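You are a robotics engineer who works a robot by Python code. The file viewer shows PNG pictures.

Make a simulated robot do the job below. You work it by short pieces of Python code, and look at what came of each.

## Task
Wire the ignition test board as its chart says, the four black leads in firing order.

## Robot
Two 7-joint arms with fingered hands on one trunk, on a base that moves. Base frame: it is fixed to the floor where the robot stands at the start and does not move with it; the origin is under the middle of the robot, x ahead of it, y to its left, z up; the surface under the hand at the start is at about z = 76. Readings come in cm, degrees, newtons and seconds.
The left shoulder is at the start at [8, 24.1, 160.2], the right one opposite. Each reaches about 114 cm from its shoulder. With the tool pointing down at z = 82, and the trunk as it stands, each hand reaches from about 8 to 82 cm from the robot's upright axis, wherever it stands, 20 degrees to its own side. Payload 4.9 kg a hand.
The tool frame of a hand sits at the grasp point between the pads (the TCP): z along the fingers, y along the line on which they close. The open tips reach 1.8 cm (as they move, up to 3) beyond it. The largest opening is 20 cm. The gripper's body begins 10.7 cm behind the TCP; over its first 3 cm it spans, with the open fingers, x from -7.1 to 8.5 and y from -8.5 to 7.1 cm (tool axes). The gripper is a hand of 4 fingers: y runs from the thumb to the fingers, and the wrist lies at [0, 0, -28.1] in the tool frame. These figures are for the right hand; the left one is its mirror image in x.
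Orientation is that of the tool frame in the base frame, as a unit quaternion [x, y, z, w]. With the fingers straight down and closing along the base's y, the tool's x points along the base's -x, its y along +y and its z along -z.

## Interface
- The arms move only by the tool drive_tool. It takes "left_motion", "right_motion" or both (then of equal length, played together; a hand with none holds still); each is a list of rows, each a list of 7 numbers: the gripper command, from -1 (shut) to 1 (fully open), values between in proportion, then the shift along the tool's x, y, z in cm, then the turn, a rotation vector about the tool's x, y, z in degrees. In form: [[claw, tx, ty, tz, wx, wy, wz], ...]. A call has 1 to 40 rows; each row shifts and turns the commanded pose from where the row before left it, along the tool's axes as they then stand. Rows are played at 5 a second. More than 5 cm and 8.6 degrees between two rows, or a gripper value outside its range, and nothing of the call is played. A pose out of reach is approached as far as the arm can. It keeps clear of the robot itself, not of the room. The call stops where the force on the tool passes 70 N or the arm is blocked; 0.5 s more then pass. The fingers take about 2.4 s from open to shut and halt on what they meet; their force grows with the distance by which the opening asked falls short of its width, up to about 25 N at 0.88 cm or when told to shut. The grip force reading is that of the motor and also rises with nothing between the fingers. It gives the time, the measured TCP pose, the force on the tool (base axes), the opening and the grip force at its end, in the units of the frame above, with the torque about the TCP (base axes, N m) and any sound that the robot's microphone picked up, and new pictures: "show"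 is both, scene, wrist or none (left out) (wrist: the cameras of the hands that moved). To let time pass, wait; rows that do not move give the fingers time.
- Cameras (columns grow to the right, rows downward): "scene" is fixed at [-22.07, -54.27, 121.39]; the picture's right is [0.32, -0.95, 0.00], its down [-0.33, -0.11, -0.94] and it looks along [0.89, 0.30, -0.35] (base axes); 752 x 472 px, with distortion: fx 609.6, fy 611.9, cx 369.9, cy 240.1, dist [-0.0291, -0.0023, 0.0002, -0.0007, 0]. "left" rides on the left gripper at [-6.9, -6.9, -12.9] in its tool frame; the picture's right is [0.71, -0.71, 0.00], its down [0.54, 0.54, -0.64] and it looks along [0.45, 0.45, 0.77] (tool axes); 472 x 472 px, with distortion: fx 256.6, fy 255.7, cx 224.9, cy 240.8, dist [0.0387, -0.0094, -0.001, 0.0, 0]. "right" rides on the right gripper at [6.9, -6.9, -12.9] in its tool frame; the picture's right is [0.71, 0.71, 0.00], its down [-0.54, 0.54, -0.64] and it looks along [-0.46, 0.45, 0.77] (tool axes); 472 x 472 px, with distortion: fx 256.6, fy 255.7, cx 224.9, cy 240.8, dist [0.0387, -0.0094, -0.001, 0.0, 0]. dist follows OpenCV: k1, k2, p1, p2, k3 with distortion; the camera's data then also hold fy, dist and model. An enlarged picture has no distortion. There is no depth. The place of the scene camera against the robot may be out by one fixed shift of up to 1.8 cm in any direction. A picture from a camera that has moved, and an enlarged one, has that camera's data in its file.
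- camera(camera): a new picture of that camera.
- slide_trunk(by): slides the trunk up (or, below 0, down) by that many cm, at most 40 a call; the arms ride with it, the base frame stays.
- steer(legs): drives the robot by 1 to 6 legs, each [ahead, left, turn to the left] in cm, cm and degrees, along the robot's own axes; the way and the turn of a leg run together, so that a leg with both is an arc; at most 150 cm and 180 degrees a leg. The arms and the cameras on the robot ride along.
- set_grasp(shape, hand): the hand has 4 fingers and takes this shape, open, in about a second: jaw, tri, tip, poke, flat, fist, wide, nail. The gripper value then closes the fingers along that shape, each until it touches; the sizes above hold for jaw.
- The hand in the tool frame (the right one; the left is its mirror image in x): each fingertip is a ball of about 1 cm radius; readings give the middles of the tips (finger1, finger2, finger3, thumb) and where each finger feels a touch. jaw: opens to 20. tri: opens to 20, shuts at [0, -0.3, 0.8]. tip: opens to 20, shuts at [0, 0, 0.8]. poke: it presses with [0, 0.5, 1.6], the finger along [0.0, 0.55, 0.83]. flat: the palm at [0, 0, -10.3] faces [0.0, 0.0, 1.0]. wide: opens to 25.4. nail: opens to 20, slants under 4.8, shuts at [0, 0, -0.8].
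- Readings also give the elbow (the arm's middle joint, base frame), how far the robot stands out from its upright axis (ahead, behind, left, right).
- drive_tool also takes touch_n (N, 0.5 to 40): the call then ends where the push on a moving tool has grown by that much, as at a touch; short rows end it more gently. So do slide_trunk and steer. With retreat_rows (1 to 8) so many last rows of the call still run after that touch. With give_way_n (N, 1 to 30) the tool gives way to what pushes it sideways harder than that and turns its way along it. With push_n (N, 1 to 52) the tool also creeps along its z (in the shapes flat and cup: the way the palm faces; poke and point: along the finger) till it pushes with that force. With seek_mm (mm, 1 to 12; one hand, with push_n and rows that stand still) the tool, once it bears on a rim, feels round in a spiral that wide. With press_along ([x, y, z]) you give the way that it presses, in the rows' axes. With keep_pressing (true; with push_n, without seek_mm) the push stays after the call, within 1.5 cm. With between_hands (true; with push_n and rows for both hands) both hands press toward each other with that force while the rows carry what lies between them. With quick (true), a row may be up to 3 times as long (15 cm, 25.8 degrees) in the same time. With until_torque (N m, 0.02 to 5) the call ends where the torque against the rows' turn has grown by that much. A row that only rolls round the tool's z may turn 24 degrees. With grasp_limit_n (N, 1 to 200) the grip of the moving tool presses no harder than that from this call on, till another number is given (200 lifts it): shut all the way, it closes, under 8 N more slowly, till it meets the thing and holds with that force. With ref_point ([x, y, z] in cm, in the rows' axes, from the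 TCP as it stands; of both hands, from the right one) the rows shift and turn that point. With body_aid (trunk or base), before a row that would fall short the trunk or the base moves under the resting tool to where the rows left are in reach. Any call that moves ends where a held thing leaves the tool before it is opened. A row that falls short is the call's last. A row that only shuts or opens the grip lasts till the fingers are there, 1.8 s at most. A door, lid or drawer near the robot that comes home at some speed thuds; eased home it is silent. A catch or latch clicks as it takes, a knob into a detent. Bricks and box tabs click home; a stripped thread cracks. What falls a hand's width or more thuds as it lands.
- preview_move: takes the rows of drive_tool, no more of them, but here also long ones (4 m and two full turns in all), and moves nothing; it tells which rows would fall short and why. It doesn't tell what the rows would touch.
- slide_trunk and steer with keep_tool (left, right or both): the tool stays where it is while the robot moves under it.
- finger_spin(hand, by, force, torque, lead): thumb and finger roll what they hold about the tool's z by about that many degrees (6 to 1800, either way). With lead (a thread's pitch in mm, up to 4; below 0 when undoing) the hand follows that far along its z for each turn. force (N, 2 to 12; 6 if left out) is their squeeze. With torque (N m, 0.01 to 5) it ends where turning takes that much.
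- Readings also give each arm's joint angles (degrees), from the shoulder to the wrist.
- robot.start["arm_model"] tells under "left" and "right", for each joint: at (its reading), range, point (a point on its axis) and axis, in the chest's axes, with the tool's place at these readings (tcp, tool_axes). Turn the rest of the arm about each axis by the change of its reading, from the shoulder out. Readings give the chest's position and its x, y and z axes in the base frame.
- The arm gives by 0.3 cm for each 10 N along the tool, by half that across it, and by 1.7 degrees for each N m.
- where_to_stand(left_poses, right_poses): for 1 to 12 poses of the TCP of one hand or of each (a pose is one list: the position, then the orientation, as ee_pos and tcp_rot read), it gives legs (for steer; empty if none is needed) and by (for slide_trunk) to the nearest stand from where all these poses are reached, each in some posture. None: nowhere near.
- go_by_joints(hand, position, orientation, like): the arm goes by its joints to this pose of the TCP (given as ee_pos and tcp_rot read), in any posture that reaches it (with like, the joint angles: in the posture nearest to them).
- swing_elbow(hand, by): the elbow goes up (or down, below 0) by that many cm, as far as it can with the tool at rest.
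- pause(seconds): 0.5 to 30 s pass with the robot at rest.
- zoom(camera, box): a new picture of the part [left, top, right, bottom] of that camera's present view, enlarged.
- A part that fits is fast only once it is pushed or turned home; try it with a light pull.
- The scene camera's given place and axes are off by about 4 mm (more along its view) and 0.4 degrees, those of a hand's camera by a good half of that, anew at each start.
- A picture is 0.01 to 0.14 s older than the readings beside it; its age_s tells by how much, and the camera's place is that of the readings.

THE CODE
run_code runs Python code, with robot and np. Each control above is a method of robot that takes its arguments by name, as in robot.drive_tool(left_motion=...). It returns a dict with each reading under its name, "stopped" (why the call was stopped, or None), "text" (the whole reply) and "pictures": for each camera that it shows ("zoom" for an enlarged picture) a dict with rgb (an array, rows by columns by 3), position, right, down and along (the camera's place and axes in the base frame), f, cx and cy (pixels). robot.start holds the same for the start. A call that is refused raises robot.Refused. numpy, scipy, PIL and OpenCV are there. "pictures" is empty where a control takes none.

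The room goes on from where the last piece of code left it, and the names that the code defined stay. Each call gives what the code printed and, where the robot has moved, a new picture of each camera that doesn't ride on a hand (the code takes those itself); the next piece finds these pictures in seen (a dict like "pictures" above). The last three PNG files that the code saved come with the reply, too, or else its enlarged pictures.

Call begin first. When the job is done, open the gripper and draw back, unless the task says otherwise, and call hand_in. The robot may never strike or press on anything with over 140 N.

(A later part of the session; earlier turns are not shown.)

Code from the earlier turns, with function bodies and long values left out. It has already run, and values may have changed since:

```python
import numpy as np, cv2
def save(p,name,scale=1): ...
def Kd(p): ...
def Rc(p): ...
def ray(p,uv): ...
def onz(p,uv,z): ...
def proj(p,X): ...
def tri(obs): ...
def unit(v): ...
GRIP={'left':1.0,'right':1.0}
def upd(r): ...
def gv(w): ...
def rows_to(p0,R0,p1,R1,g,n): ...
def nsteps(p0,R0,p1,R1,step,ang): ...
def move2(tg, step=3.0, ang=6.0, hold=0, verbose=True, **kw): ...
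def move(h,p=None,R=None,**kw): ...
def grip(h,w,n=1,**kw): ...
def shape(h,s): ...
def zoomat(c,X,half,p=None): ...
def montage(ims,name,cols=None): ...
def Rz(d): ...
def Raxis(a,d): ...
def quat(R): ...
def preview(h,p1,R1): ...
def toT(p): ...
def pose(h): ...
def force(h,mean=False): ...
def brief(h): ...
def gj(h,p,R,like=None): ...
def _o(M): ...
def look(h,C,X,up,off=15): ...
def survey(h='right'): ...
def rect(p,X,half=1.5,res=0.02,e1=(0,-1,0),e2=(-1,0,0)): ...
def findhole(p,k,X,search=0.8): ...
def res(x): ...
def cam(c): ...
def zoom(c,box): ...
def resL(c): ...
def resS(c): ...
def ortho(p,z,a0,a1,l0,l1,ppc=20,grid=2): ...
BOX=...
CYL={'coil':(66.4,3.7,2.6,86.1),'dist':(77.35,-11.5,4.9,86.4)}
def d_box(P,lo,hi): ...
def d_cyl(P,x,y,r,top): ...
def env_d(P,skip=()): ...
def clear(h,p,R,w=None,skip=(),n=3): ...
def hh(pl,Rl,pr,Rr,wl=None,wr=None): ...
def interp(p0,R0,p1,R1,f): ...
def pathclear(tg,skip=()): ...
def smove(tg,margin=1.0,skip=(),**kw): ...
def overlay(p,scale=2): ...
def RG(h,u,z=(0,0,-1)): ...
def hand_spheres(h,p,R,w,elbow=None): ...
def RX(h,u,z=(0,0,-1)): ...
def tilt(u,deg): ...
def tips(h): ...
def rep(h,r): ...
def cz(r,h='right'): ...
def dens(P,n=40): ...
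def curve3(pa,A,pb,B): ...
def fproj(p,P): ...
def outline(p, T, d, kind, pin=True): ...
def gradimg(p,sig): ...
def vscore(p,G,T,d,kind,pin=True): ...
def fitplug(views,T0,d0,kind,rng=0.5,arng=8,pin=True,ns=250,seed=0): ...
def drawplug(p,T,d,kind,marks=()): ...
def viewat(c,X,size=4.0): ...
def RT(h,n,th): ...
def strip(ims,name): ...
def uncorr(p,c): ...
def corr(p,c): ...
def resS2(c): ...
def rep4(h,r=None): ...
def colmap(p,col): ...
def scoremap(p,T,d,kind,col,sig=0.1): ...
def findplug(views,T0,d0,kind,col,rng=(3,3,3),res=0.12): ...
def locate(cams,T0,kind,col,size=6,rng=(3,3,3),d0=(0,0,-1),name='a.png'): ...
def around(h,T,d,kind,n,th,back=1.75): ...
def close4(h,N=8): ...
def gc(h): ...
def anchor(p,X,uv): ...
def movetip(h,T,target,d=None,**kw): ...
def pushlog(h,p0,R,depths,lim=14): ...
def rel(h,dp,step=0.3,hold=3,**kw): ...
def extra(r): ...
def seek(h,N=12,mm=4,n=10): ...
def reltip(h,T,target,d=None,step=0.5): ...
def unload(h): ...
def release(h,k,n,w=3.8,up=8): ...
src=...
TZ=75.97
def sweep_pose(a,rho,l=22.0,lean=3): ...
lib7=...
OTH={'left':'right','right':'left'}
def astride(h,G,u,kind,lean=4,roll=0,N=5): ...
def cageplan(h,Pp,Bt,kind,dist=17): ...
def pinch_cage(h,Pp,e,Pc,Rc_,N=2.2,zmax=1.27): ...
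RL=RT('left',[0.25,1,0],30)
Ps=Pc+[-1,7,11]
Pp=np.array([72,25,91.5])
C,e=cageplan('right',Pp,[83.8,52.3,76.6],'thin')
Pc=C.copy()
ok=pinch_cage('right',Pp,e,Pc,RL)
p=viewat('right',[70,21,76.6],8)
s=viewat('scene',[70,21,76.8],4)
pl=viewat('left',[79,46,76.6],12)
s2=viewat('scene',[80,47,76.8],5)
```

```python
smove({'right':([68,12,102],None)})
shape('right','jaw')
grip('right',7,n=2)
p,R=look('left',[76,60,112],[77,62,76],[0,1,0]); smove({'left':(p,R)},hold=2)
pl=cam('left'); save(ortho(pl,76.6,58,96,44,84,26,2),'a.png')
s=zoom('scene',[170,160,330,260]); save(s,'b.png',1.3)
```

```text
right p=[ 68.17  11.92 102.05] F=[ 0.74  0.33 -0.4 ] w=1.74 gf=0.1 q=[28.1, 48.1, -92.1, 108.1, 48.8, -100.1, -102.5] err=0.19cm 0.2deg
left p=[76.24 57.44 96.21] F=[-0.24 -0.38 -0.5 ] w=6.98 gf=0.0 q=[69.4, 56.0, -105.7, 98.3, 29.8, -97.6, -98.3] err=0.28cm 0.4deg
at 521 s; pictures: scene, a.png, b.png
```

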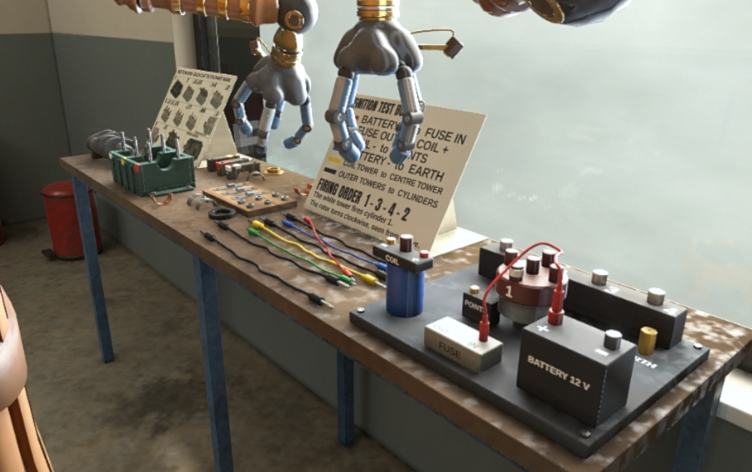

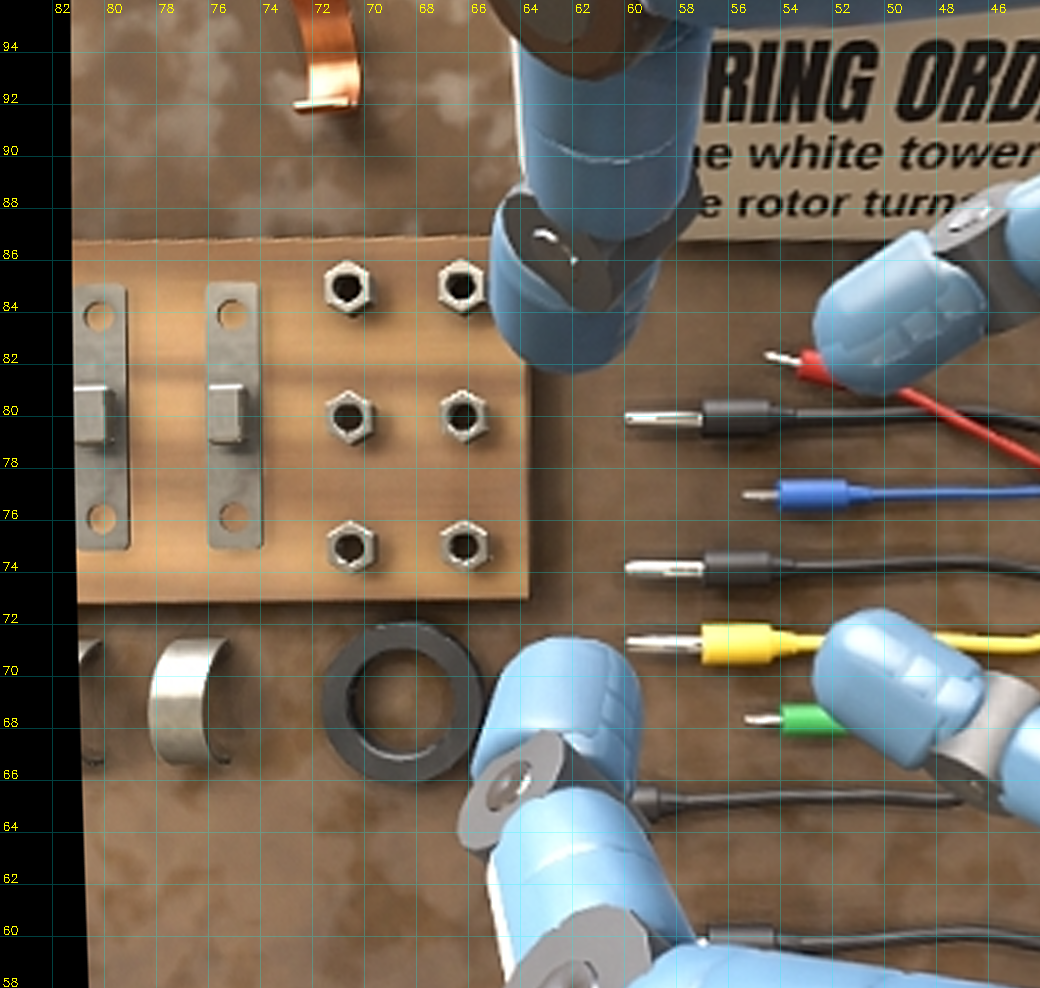

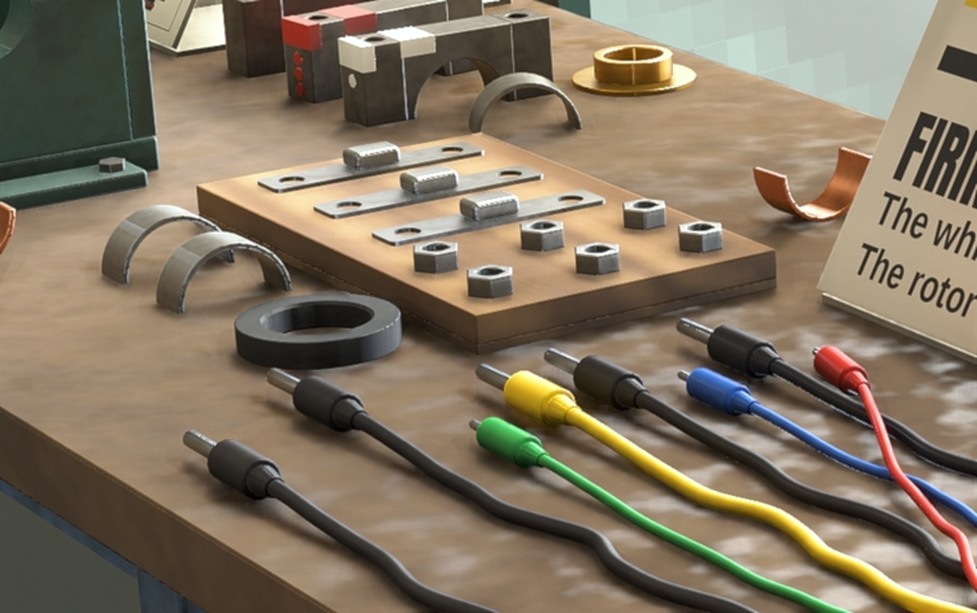

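```python
BOX['tray']=([73,63.7,76],[86.3,83,77.6]); BOX['shells']=([66.3,74.5,76],[71.5,83,78.3]); BOX['copper']=([91,69.5,76],[97,73,78.3]); BOX['chartL']=([86.9,59,76],[106,61,76.5])
CYL['ring']=(69,68.6,3.1,77.0)
for i,a in enumerate((75,79.7,84.4)):
    for j,l in enumerate((66.2,70.4)): CYL[f'nut{i}{j}']=(a,l,1.0,78.4)
src=src.replace("[31.5,59.5,0]","[31.5,61,0]"); exec(src[src.index('def env_d'):src.index('def hand_spheres')])
u=unit([0.36,0.93,0]); R=RX('left',u)
smove({'left':([76,50,98],R)})
shape('left','tip'); grip('left',1.8,n=6,grasp_limit_n=200)
smove({'left':([80,49.5,85],R)},hold=2)
p=viewat('left',[81.5,52,76.6],6); save(ortho(p,76.6,75,88,45,60,50,1),'a.png'); s=viewat('scene',[81.5,52,76.6],3.5); strip([p,s],'b.png')
```

```text
left p=[75.93 50.27 98.04] F=[-0.47 -1.34  0.1 ] w=6.98 gf=0.0 q=[71.1, 67.5, -108.0, 99.7, 64.1, -77.6, -167.0] err=0.28cm 0.6deg
left p=[80.06 49.33 85.06] F=[-0.7  -0.77 -0.4 ] w=1.74 gf=0.0 q=[61.3, 60.5, -111.6, 78.9, 62.4, -65.3, -172.0] err=0.19cm 0.4deg
at 531 s; pictures: scene, a.png, b.png
```

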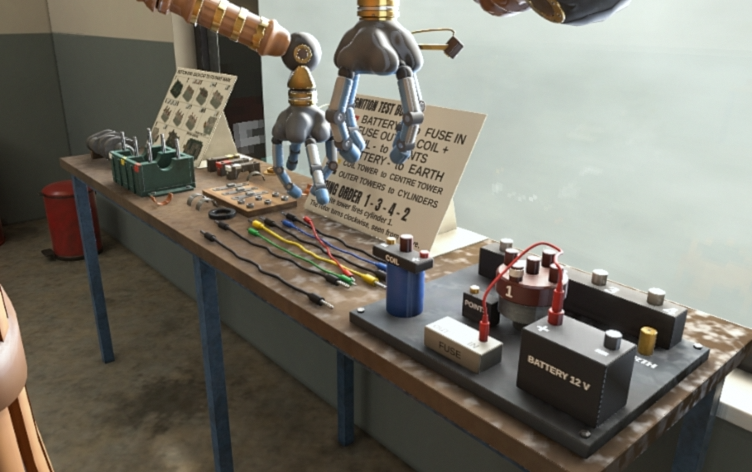

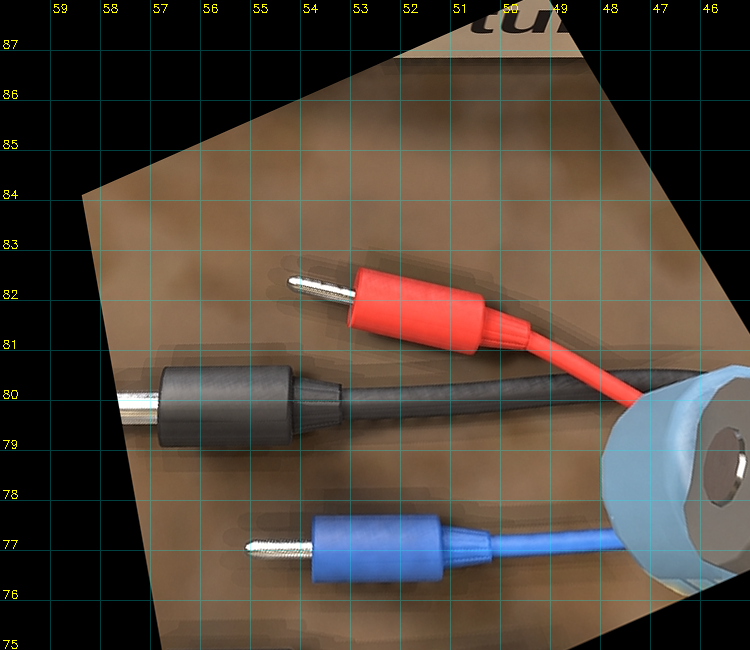

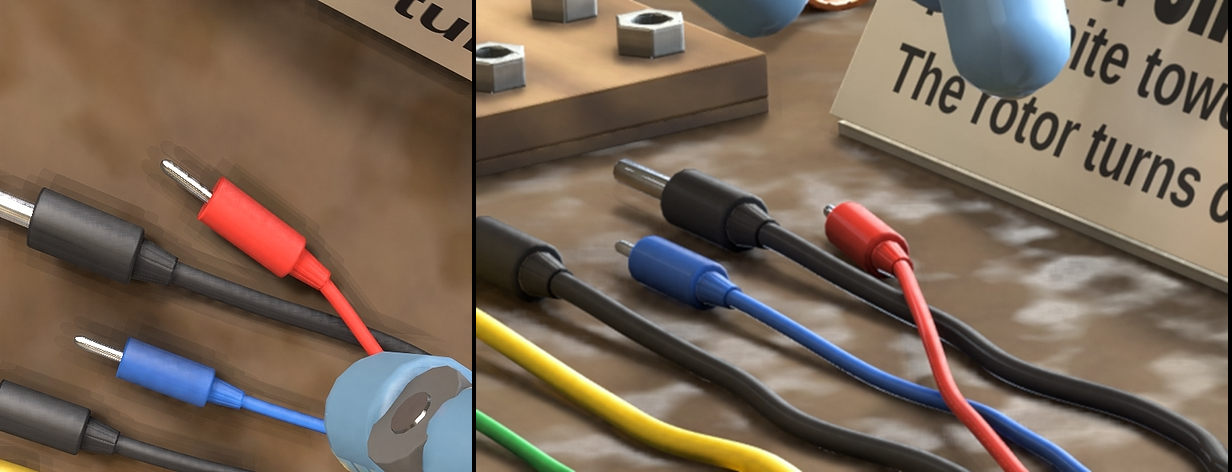

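```python
u=unit([0.36,0.93,0])
smove({'left':([72,48,100],RX('left',[0,1,0]))})
smove({'left':([68,48,104],RX('left',[-1,0,0]))},ang=8)
smove({'left':([72,48,102],RX('left',-u))},ang=8)
R=RX('left',-u,tilt(u,4)); P=np.array([82.38,51.57,TZ+0.65])-1.3*R[:,2]; P[2]=TZ+1.95
print(clear('left',P,R,n=5))
smove({'left':(P+[0,0,5],R)},hold=2,margin=0.3)
p=viewat('left',[81,50,76.6],6); save(ortho(p,76.5,75,88,42,57,50,1),'a.png')
move('left',P+[0,0,1.5],R,step=1,hold=3)
r=move('left',P+[0,0,0.3],R,step=0.25,hold=2); rep('left',r)
r=upd(robot.drive_tool(left_motion=[[GRIP['left'],0,0,0,0,0,0]]*8,push_n=4)); rep('left',r)
strip([viewat('left',[81.5,51,76.6],4),viewat('scene',[81.5,51,77.5],4)],'b.png')
```

```text
left p=[72.26 47.84 99.88] F=[-0.86  0.65  0.3 ] w=1.74 gf=0.0 q=[74.8, 67.6, -109.2, 108.4, 62.0, -79.9, -140.9] err=0.33cm 0.5deg
left p=[ 67.93  48.14 103.99] F=[-0.44 -0.62 -0.5 ] w=1.74 gf=0.0 q=[85.0, 52.9, -98.9, 117.4, 53.1, -99.6, -58.2] err=0.16cm 0.3deg
left p=[ 71.89  48.   102.19] F=[-1.43  0.42 -1.  ] w=1.74 gf=0.1 q=[79.5, 47.5, -93.1, 110.3, 48.2, -101.8, 6.0] err=0.22cm 0.5deg
[(0.15, 'table'), (0.81, 'chart'), (1.83, 'tray'), (1.92, 'nut20'), (4.36, 'chartL')]
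left p=[82.23 51.4  82.43] F=[ 0.   -0.58 -0.1 ] w=1.74 gf=0.0 q=[61.2, 44.3, -91.1, 71.8, 42.0, -75.7, -4.1] err=0.51cm 0.3deg
left p=[82.52 51.5  79.64] F=[-0.39 -0.12  0.1 ] w=1.74 gf=0.1 q=[59.1, 43.2, -90.4, 66.9, 41.2, -72.2, -5.2] err=0.28cm 0.3deg
left p=[82.26 51.49 78.43] F=[-0.5  -0.53  1.2 ] w=1.69 gf=0.1 q=[57.9, 42.7, -90.1, 64.5, 41.2, -71.1, -5.8] err=0.23cm 0.4deg
left p=[82.26 51.49 78.43] F=[-0.5  -0.53  1.2 ] w=1.69 gf=0.1 [[0.02, 1.89, 0.88], [0.07, -1.92, 0.86]] None None
left p=[82.39 51.58 78.36] F=[-0.44 -1.79  4.4 ] w=1.7 gf=0.0 [[0.02, 1.89, 0.88], [0.04, -1.9, 0.79]] None None
at 546 s; pictures: scene, a.png, b.png
```

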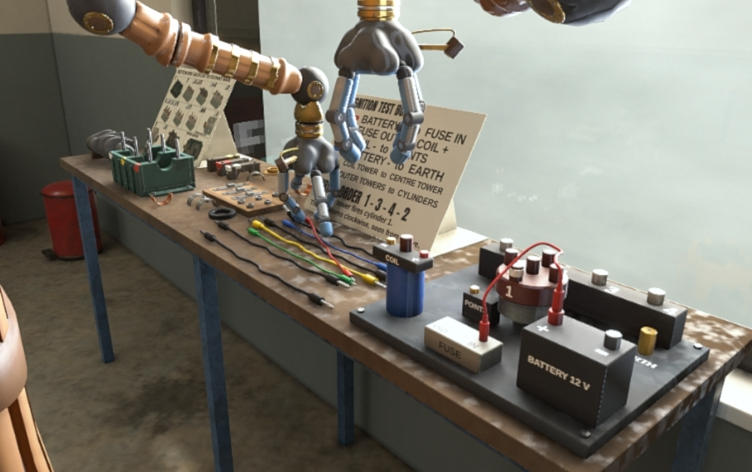

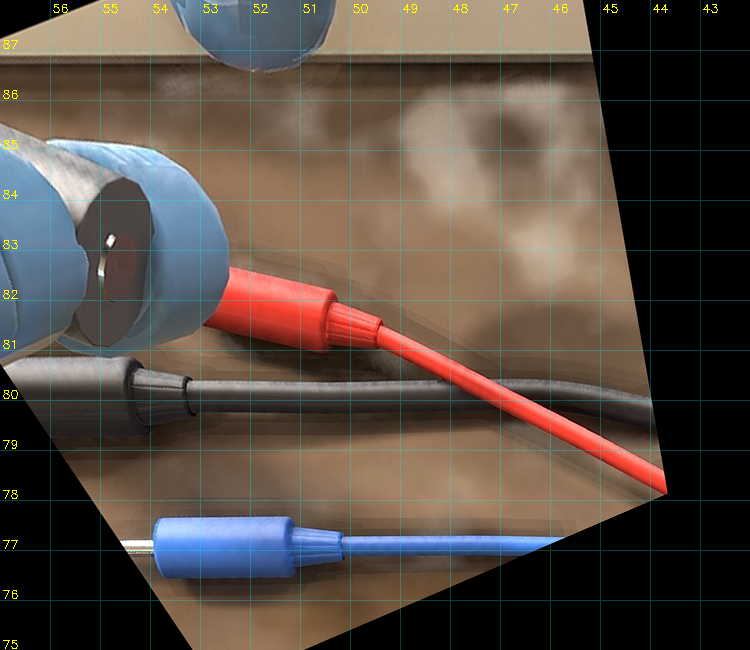

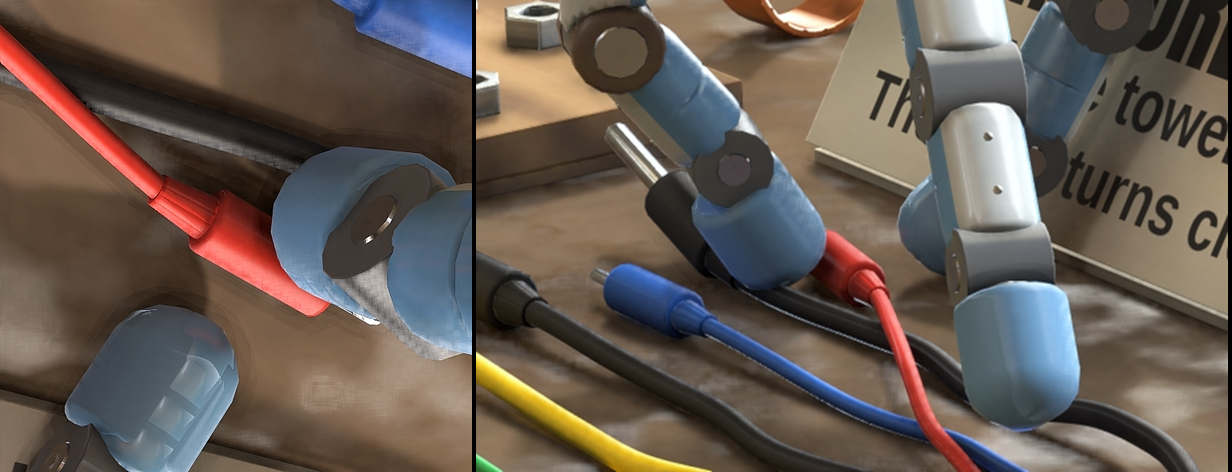

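```python
w=unit([0.93,-0.36,0])
rel('left',[0,0,0.55]); rel('left',0.45*w)
r=upd(robot.drive_tool(left_motion=[[GRIP['left'],0,0,0,0,0,0]]*12,push_n=5)); rep('left',r)
strip([viewat('left',[81.5,51,76.6],4),viewat('scene',[81.5,51,77.5],4)],'b.png')
```

```text
rel [0.   0.   0.55] got [-0.17 -0.09  0.23] F [ 0.26 -0.14 -0.16] 
rel [ 0.42 -0.16  0.  ] got [0.54 0.02 0.07] F [ 0.19  0.42 -0.11] 
left p=[82.66 51.58 78.29] F=[-2.59  0.42  5.7 ] w=1.73 gf=0.1 [[0.02, 1.89, 0.88], [-0.02, -1.74, 0.77]] [None, None, None, [0.1, -1.24, 1.34]] None
at 552 s; pictures: scene, b.png
```

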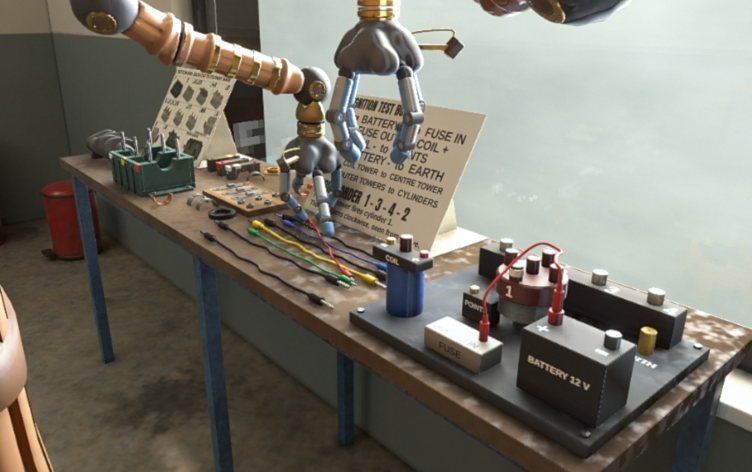

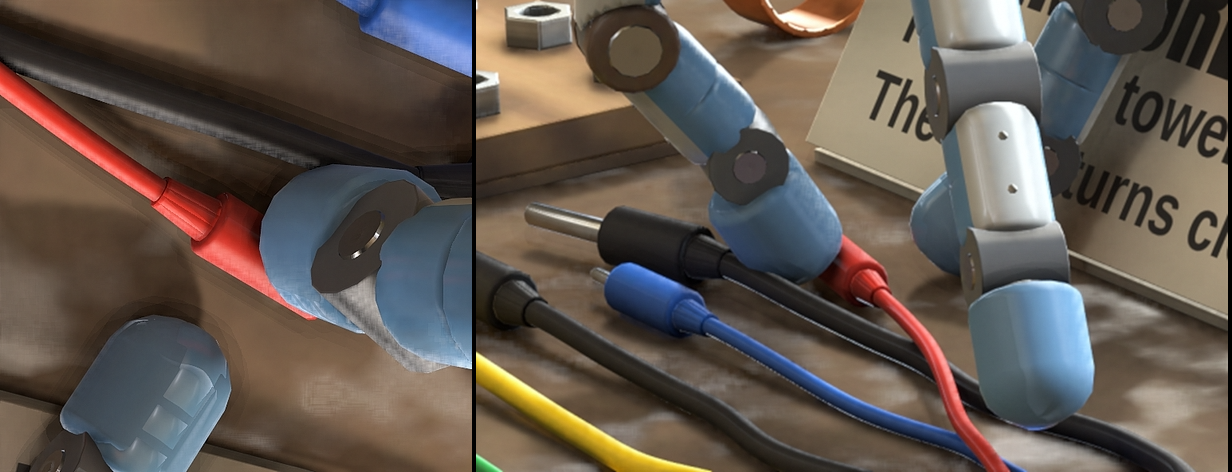

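```python
rel('left',[0,0,2],step=0.7,hold=0)
move('left',[81.3,55.5,83.5],None,step=1.5,hold=2)
p=viewat('left',[81,51,76.6],6); save(ortho(p,76.5,75,88,43,58,50,1),'a.png')
```

```text
rel [0. 0. 2.] got [-0.16  0.02  1.95] F [ 0.77 -0.12 -0.3 ] 
left p=[81.36 55.33 83.39] F=[ 0.21 -0.34 -0.4 ] w=1.78 gf=0.0 q=[64.8, 44.4, -89.7, 72.3, 41.7, -76.9, -8.2] err=0.21cm 0.6deg
at 554 s; pictures: scene, a.png
```

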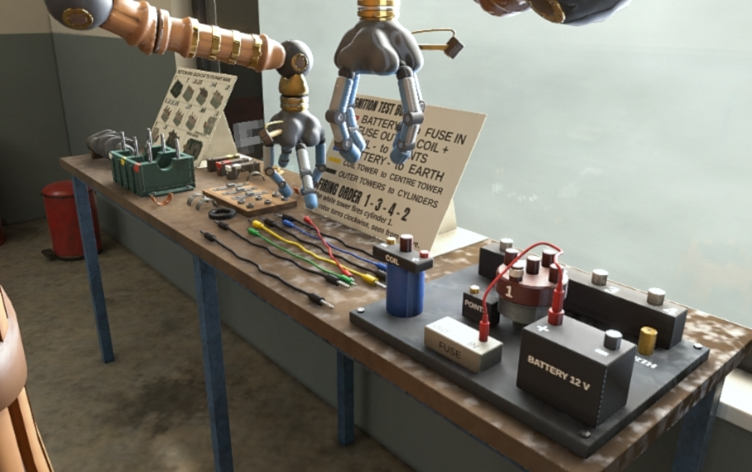

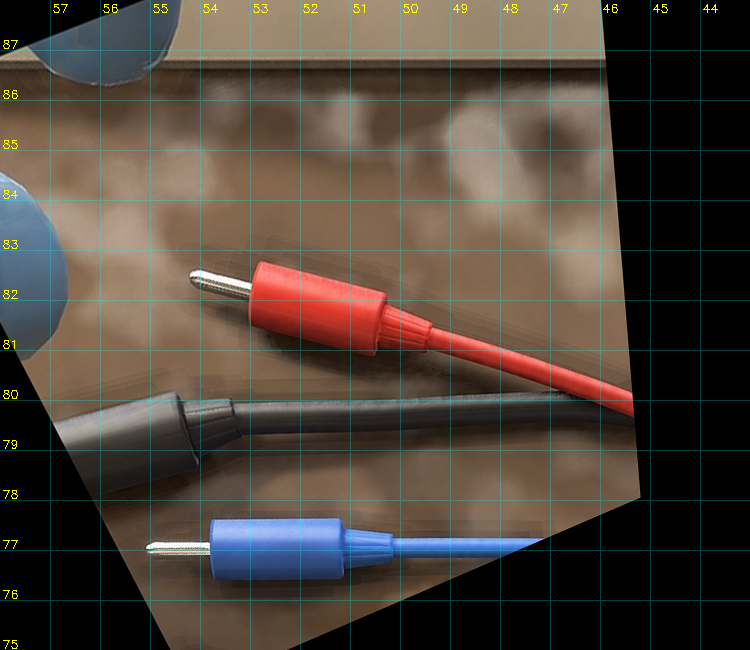

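```python
u=unit([0.31,0.95,0]); w=np.array([u[1],-u[0],0]); R=RX('left',-u,tilt(u,4))
P=np.array([81.87,51.6,TZ+0.65])+0.3*w-1.3*R[:,2]; P[2]=TZ+1.95; print(clear('left',P,R,n=4))
move('left',P+[0,0,2.2],R,step=1,hold=3)
r=move('left',P+[0,0,0.7],R,step=0.25,hold=3); rep('left',r)
r=upd(robot.drive_tool(left_motion=[[GRIP['left'],0,0,0,0,0,0]]*10,push_n=4)); rep('left',r); print(pose('left')[0]-P)
strip([viewat('left',[81.5,51,76.6],4),viewat('scene',[81.5,51,77.5],4)],'b.png')
```

```text
[(0.15, 'table'), (0.9, 'chart'), (1.23, 'nut20'), (1.55, 'tray')]
left p=[82.14 51.72 79.95] F=[-0.22 -0.6  -0.6 ] w=1.78 gf=0.0 q=[59.5, 42.4, -89.3, 67.8, 39.8, -73.9, -2.9] err=0.34cm 0.5deg
left p=[82.1  51.26 78.65] F=[-0.29 -0.29  0.5 ] w=1.78 gf=0.0 q=[58.3, 41.6, -88.7, 65.4, 39.8, -72.2, -3.1] err=0.17cm 0.3deg
left p=[82.1  51.26 78.65] F=[-0.29 -0.29  0.5 ] w=1.78 gf=0.0 [[0.02, 1.89, 0.88], [-0.03, -1.87, 0.83]] None None
left p=[82.2  51.27 78.18] F=[ 0.55 -0.13  3.4 ] w=1.72 gf=0.2 [[0.02, 1.89, 0.88], [0.0, -1.77, 0.79]] None None
[ 0.07 -0.15  0.26]
at 560 s; pictures: scene, b.png
```

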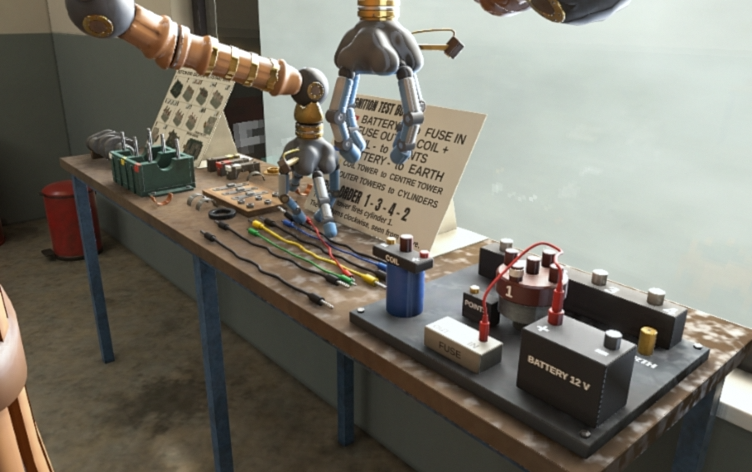

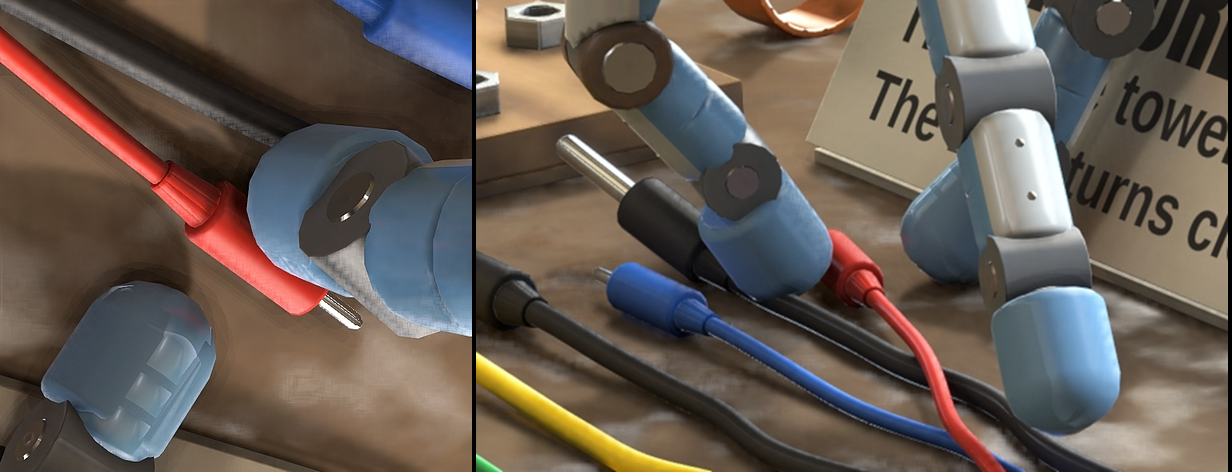

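```python
rel('left',[0,0,0.12],hold=1); rel('left',-1.0*w,step=0.25); rel('left',0.75*w+[0,0.2,0],step=0.25)
r=upd(robot.drive_tool(left_motion=[[GRIP['left'],0,0,0,0,0,0]]*10,push_n=5)); rep('left',r); print(pose('left')[0]-P)
strip([viewat('left',[81.5,51,76.6],4),viewat('scene',[81.5,51,77.5],4)],'b.png')
```

```text
rel [0.   0.   0.12] got [-0.02 -0.    0.  ] F [ 1.46 -0.29  2.9 ] 
rel [-0.95  0.31 -0.  ] got [-1.09  0.24 -0.12] F [ 1.   -0.26  2.08] 
rel [ 0.71 -0.03  0.  ] got [ 0.73 -0.    0.02] F [-0.14 -0.15  0.54] 
left p=[81.82 51.51 78.01] F=[ 0.27 -0.07  5.  ] w=1.66 gf=0.0 [[0.02, 1.8, 0.83], [0.06, -1.87, 0.93]] [None, [-0.62, 1.65, 1.9], None, [-0.61, -1.97, 1.9]] None
[-0.31  0.09  0.09]
at 566 s; pictures: scene, b.png
```

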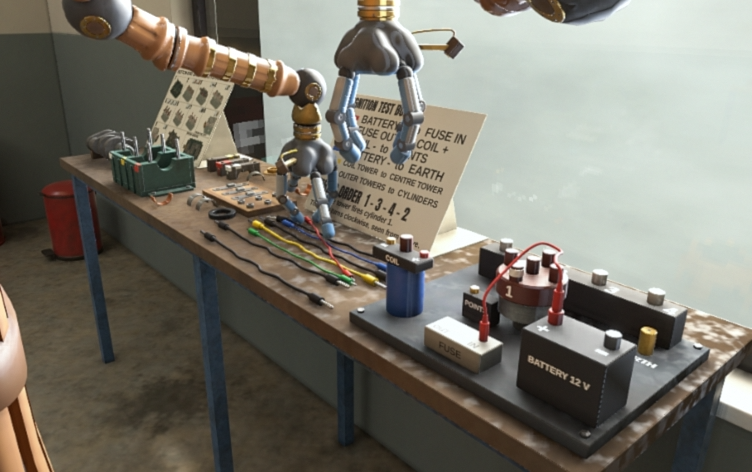

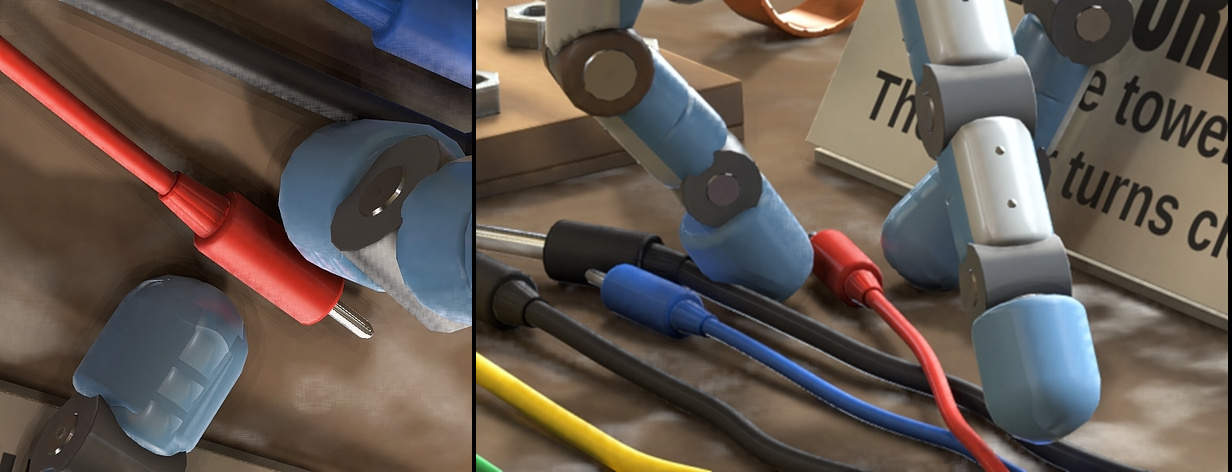

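```python
p=viewat('left',[79,44,76.3],9); save(ortho(p,76.3,72,86,34,52,50,1),'a.png')
```

```text
at 566 s; pictures: a.png
```

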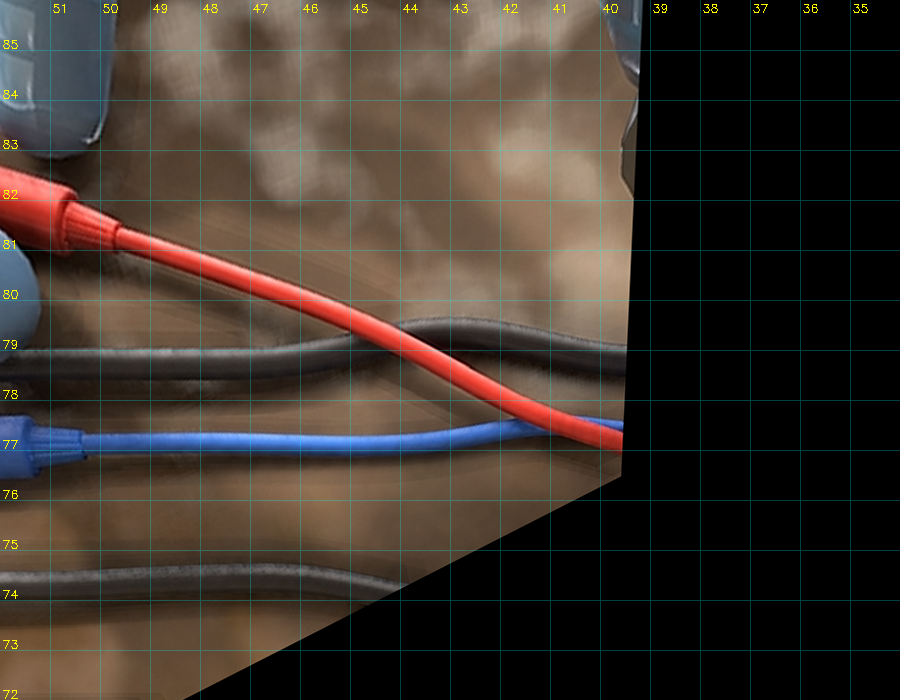

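```python
def cdepth(h,r):
    t=r.get(h+'_touch')
    if not t or t[1] is None or t[3] is None: return None
    return round((t[1][2]+t[3][2])/2,2)
def pinch(h,N=2.5):
    GRIP[h]=-1; r=upd(robot.drive_tool(**{h+'_motion':[[-1,0,0,0,0,0,0]]*2},grasp_limit_n=N)); rep(h,r)
    p,R=pose(h); r=move(h,p+[0,0,1.3],R,step=0.45,verbose=False); rep(h,r); return r
r=pinch('left')
if not r['stopped']:
    R=RX('left',[0,-1,0],tilt([0,1,0],0))
    r=move('left',[74.45,48.3,79.4],R,step=1.0,ang=3,hold=2,verbose=False); rep('left',r)
strip([viewat('left',[74.45,48,77],4),viewat('scene',[74.45,48,77.5],4)],'b.png')
```

```text
left p=[81.78 51.52 78.  ] F=[-0.96 -0.93  6.7 ] w=0.6 gf=2.7 [[-0.07, 1.3, 0.76], [-0.03, -1.32, 0.74]] [None, [-0.13, 0.79, 1.35], None, [-0.41, -1.13, 1.62]] None
left p=[81.62 51.53 79.06] F=[-1.06 -0.76 -0.5 ] w=0.64 gf=2.3 [[-0.07, 1.3, 0.76], [-0.03, -1.32, 0.74]] [None, [0.0, 0.58, 1.19], None, [0.0, -0.51, 0.99]] None
left p=[74.63 48.23 79.49] F=[-0.76  0.48  0.1 ] w=0.64 gf=2.7 [[-0.07, 1.3, 0.76], [-0.03, -1.32, 0.74]] [None, [-0.02, 0.65, 1.17], None, [0.06, -0.54, 1.16]] None
at 570 s; pictures: scene, b.png
```

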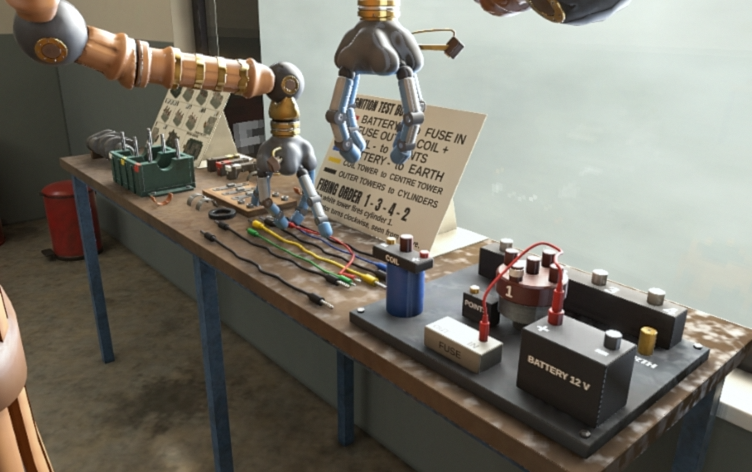

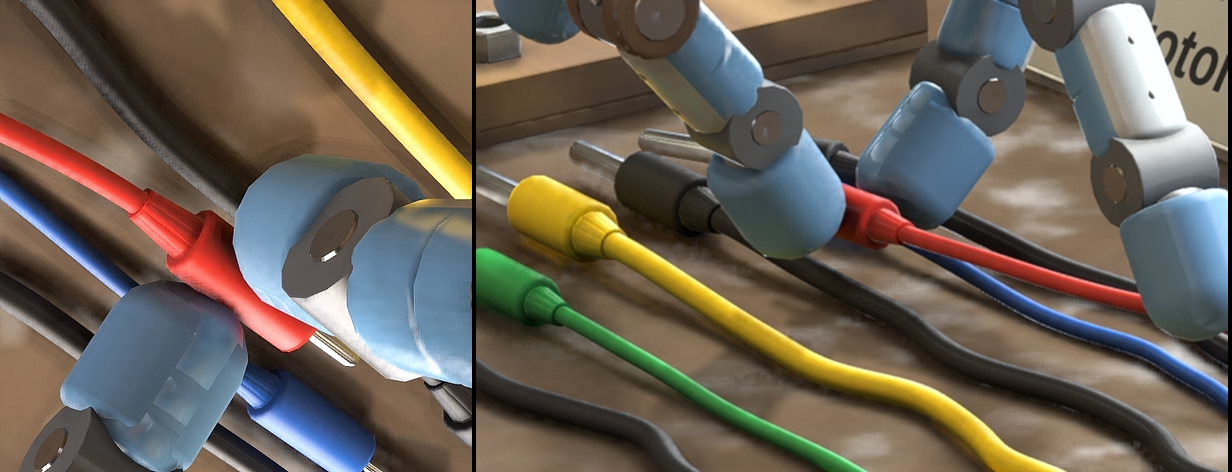

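```python
r=rel('left',[-0.13,0,-0.8],step=0.4,hold=1); rep('left',r)
for i in range(5):
    r=rel('left',[0,0,-0.2],hold=2); rep('left',r); z=cdepth('left',r)
    if r['stopped'] or force('left',True)[2]>11 or (z is not None and z<0.8): break
r=rel('left',[0,0,1.2],step=0.5,hold=2); rep('left',r)
strip([viewat('left',[74.45,48,77],4),viewat('scene',[74.45,48,77.5],4)],'b.png')
```

```text
rel [-0.13  0.   -0.8 ] got [-0.11  0.   -0.74] F [ 0.89  0.07 -0.2 ] 
left p=[74.52 48.23 78.75] F=[ 0.89  0.07 -0.2 ] w=0.64 gf=2.5 [[-0.07, 1.3, 0.76], [-0.03, -1.32, 0.74]] [None, [0.06, 0.61, 1.23], None, [-0.09, -0.44, 1.08]] None
rel [ 0.   0.  -0.2] got [-0.06 -0.06 -0.38] F [-0.06 -0.01 -0.13] 
left p=[74.47 48.17 78.37] F=[ 0.08  0.63 -0.3 ] w=0.64 gf=2.5 [[-0.07, 1.3, 0.76], [-0.03, -1.32, 0.74]] [None, [-0.01, 0.51, 1.18], None, [-0.04, -0.53, 1.17]] None
rel [ 0.   0.  -0.2] got [ 0.02  0.12 -0.09] F [ 0.14 -0.62  0.12] 
left p=[74.49 48.29 78.28] F=[-0.72  0.03 -0.2 ] w=0.64 gf=2.3 [[0.02, 1.37, 0.92], [-0.04, -1.18, 0.76]] [None, [-0.03, 0.54, 1.18], None, [0.0, -0.46, 1.16]] None
rel [ 0.   0.  -0.2] got [-0.08 -0.01 -0.21] F [0.81 0.15 1.79] 
left p=[74.41 48.28 78.07] F=[1.04 0.4  1.9 ] w=0.72 gf=2.5 [[-0.01, 1.29, 0.82], [-0.05, -1.19, 0.67]] [None, [-0.06, 0.56, 1.19], None, [-0.02, -0.42, 1.14]] None
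rel [ 0.   0.  -0.2] got [ 0.1  -0.02 -0.2 ] F [0.19 0.14 3.78] 
left p=[74.51 48.26 77.87] F=[-0.57  0.36  4.1 ] w=0.72 gf=2.5 [[0.04, 1.42, 0.8], [-0.05, -1.19, 0.67]] [None, [-0.01, 0.67, 1.27], None, [0.03, -0.44, 1.16]] None
rel [ 0.   0.  -0.2] got [0.09 0.12 0.04] F [-0.91  0.04  7.53] 
left p=[74.6  48.38 77.91] F=[-1.93 -1.05  8.4 ] w=0.76 gf=2.7 [[0.04, 1.27, 0.78], [-0.05, -1.19, 0.67]] [None, [-0.03, 0.72, 1.32], None, [-0.03, -0.45, 1.15]] None
rel [0.  0.  1.2] got [-0.03 -0.03  1.  ] F [0.48 0.15 0.11] 
left p=[74.57 48.35 78.91] F=[-0.75 -0.11 -0.8 ] w=0.71 gf=2.4 [[0.04, 1.27, 0.78], [0.03, -1.15, 0.76]] [None, [0.0, 0.63, 1.18], None, [-0.01, -0.46, 1.11]] None
at 576 s; pictures: scene, b.png
```

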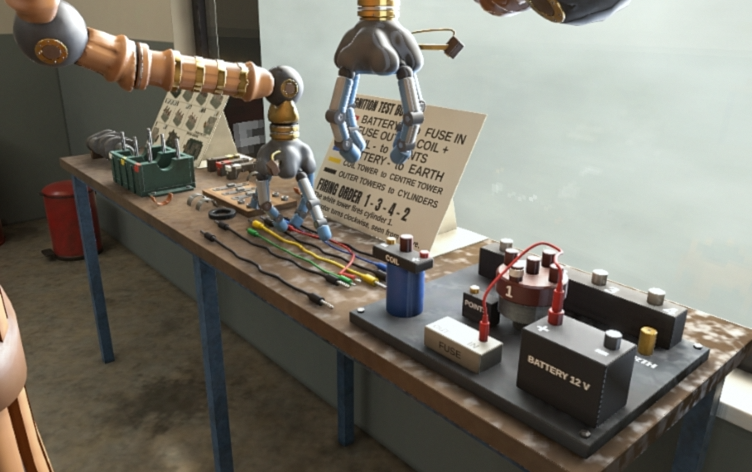

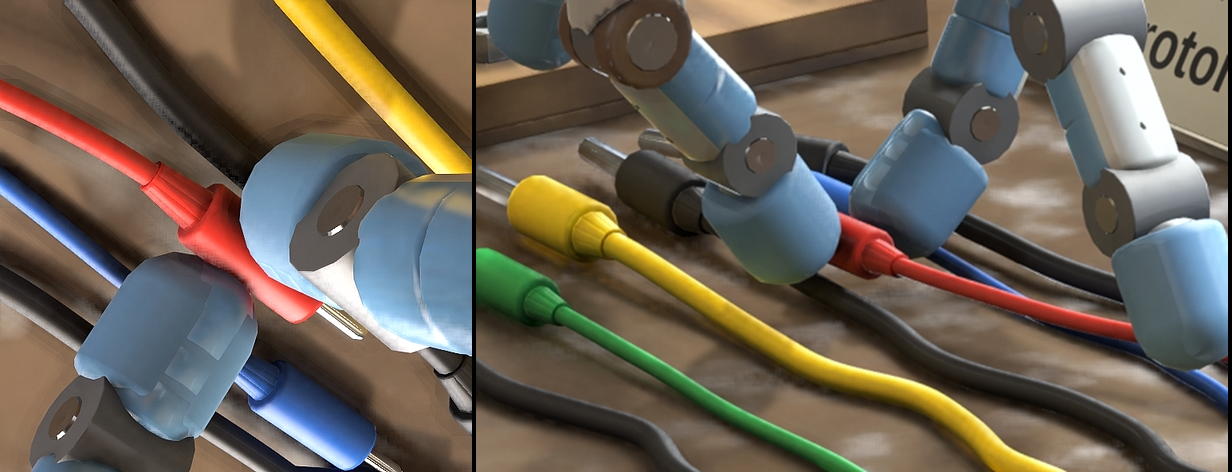

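```python
p,R=pose('left')
r=move('left',[74.5,48.3,78.4],R,step=0.3,hold=2); rep('left',r)
r=grip('left',1.08,n=3,grasp_limit_n=200); rep('left',r)
a=viewat('scene',[74.45,48,77.2],2.5)
r=upd(robot.drive_tool(left_motion=[[GRIP['left'],0,0,0,0,0,0]]*7,push_n=2.5)); rep('left',r)
b=viewat('scene',[74.45,48,77.2],2.5); strip([a,b],'b.png')
```

```text
left p=[74.43 48.33 78.22] F=[0.41 0.48 0.1 ] w=0.71 gf=2.5 q=[73.1, 32.8, -91.8, 78.3, 33.6, -79.3, 11.4] err=0.19cm 0.0deg
left p=[74.43 48.33 78.22] F=[0.41 0.48 0.1 ] w=0.71 gf=2.5 [[0.04, 1.27, 0.78], [0.03, -1.15, 0.76]] [None, [0.0, 0.59, 1.21], None, [0.03, -0.43, 1.03]] None
left p=[74.43 48.34 78.22] F=[-0.02  0.22 -0.8 ] w=1.19 gf=0.1 [[-0.05, 1.54, 0.75], [-0.02, -1.51, 0.77]] None None
left p=[74.52 48.41 78.05] F=[-0.96  0.24  2.1 ] w=0.96 gf=0.1 [[-0.05, 1.54, 0.75], [-0.02, -1.51, 0.77]] None None
at 580 s; pictures: scene, b.png
```

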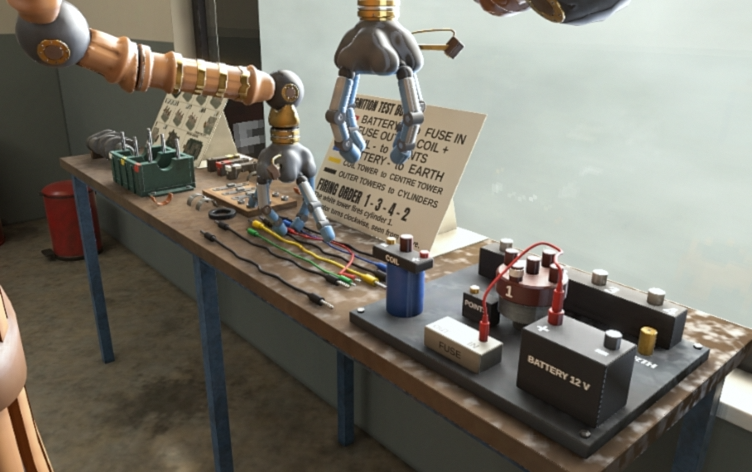

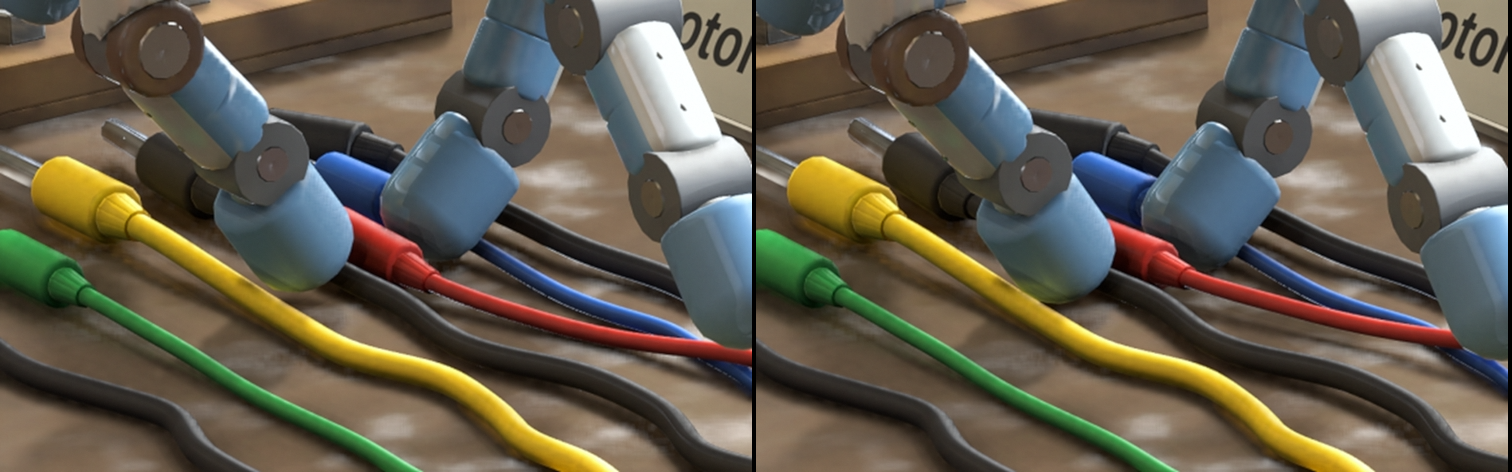

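```python
r=upd(robot.drive_tool(left_motion=[[GRIP['left'],0,0,0,0,0,0]]*5,push_n=4.5)); rep('left',r)
r=pinch('left'); print(cdepth('left',r))
a=viewat('scene',[74.45,48,78.2],2.5); b=viewat('scene',[74,34,78],14); strip([a,b],'b.png')
```

```text
left p=[74.6  48.42 77.94] F=[-0.24  0.2   4.2 ] w=1.13 gf=0.1 [[-0.05, 1.54, 0.75], [-0.02, -1.51, 0.77]] [None, [0.09, 1.18, 1.77], None, None] None
left p=[74.56 48.42 77.97] F=[-0.62  1.03  5.8 ] w=0.6 gf=2.1 [[-0.01, 1.37, 0.74], [0.12, -1.18, 0.83]] [None, [-0.06, 0.75, 1.3], None, [0.12, -0.7, 1.45]] None
left p=[74.38 48.3  79.2 ] F=[-0.46  0.19  0.7 ] w=0.57 gf=2.5 [[-0.01, 1.37, 0.74], [0.12, -1.18, 0.83]] [None, [-0.11, 0.57, 1.11], None, [0.08, -0.42, 1.18]] None
1.15
at 584 s; pictures: scene, b.png
```

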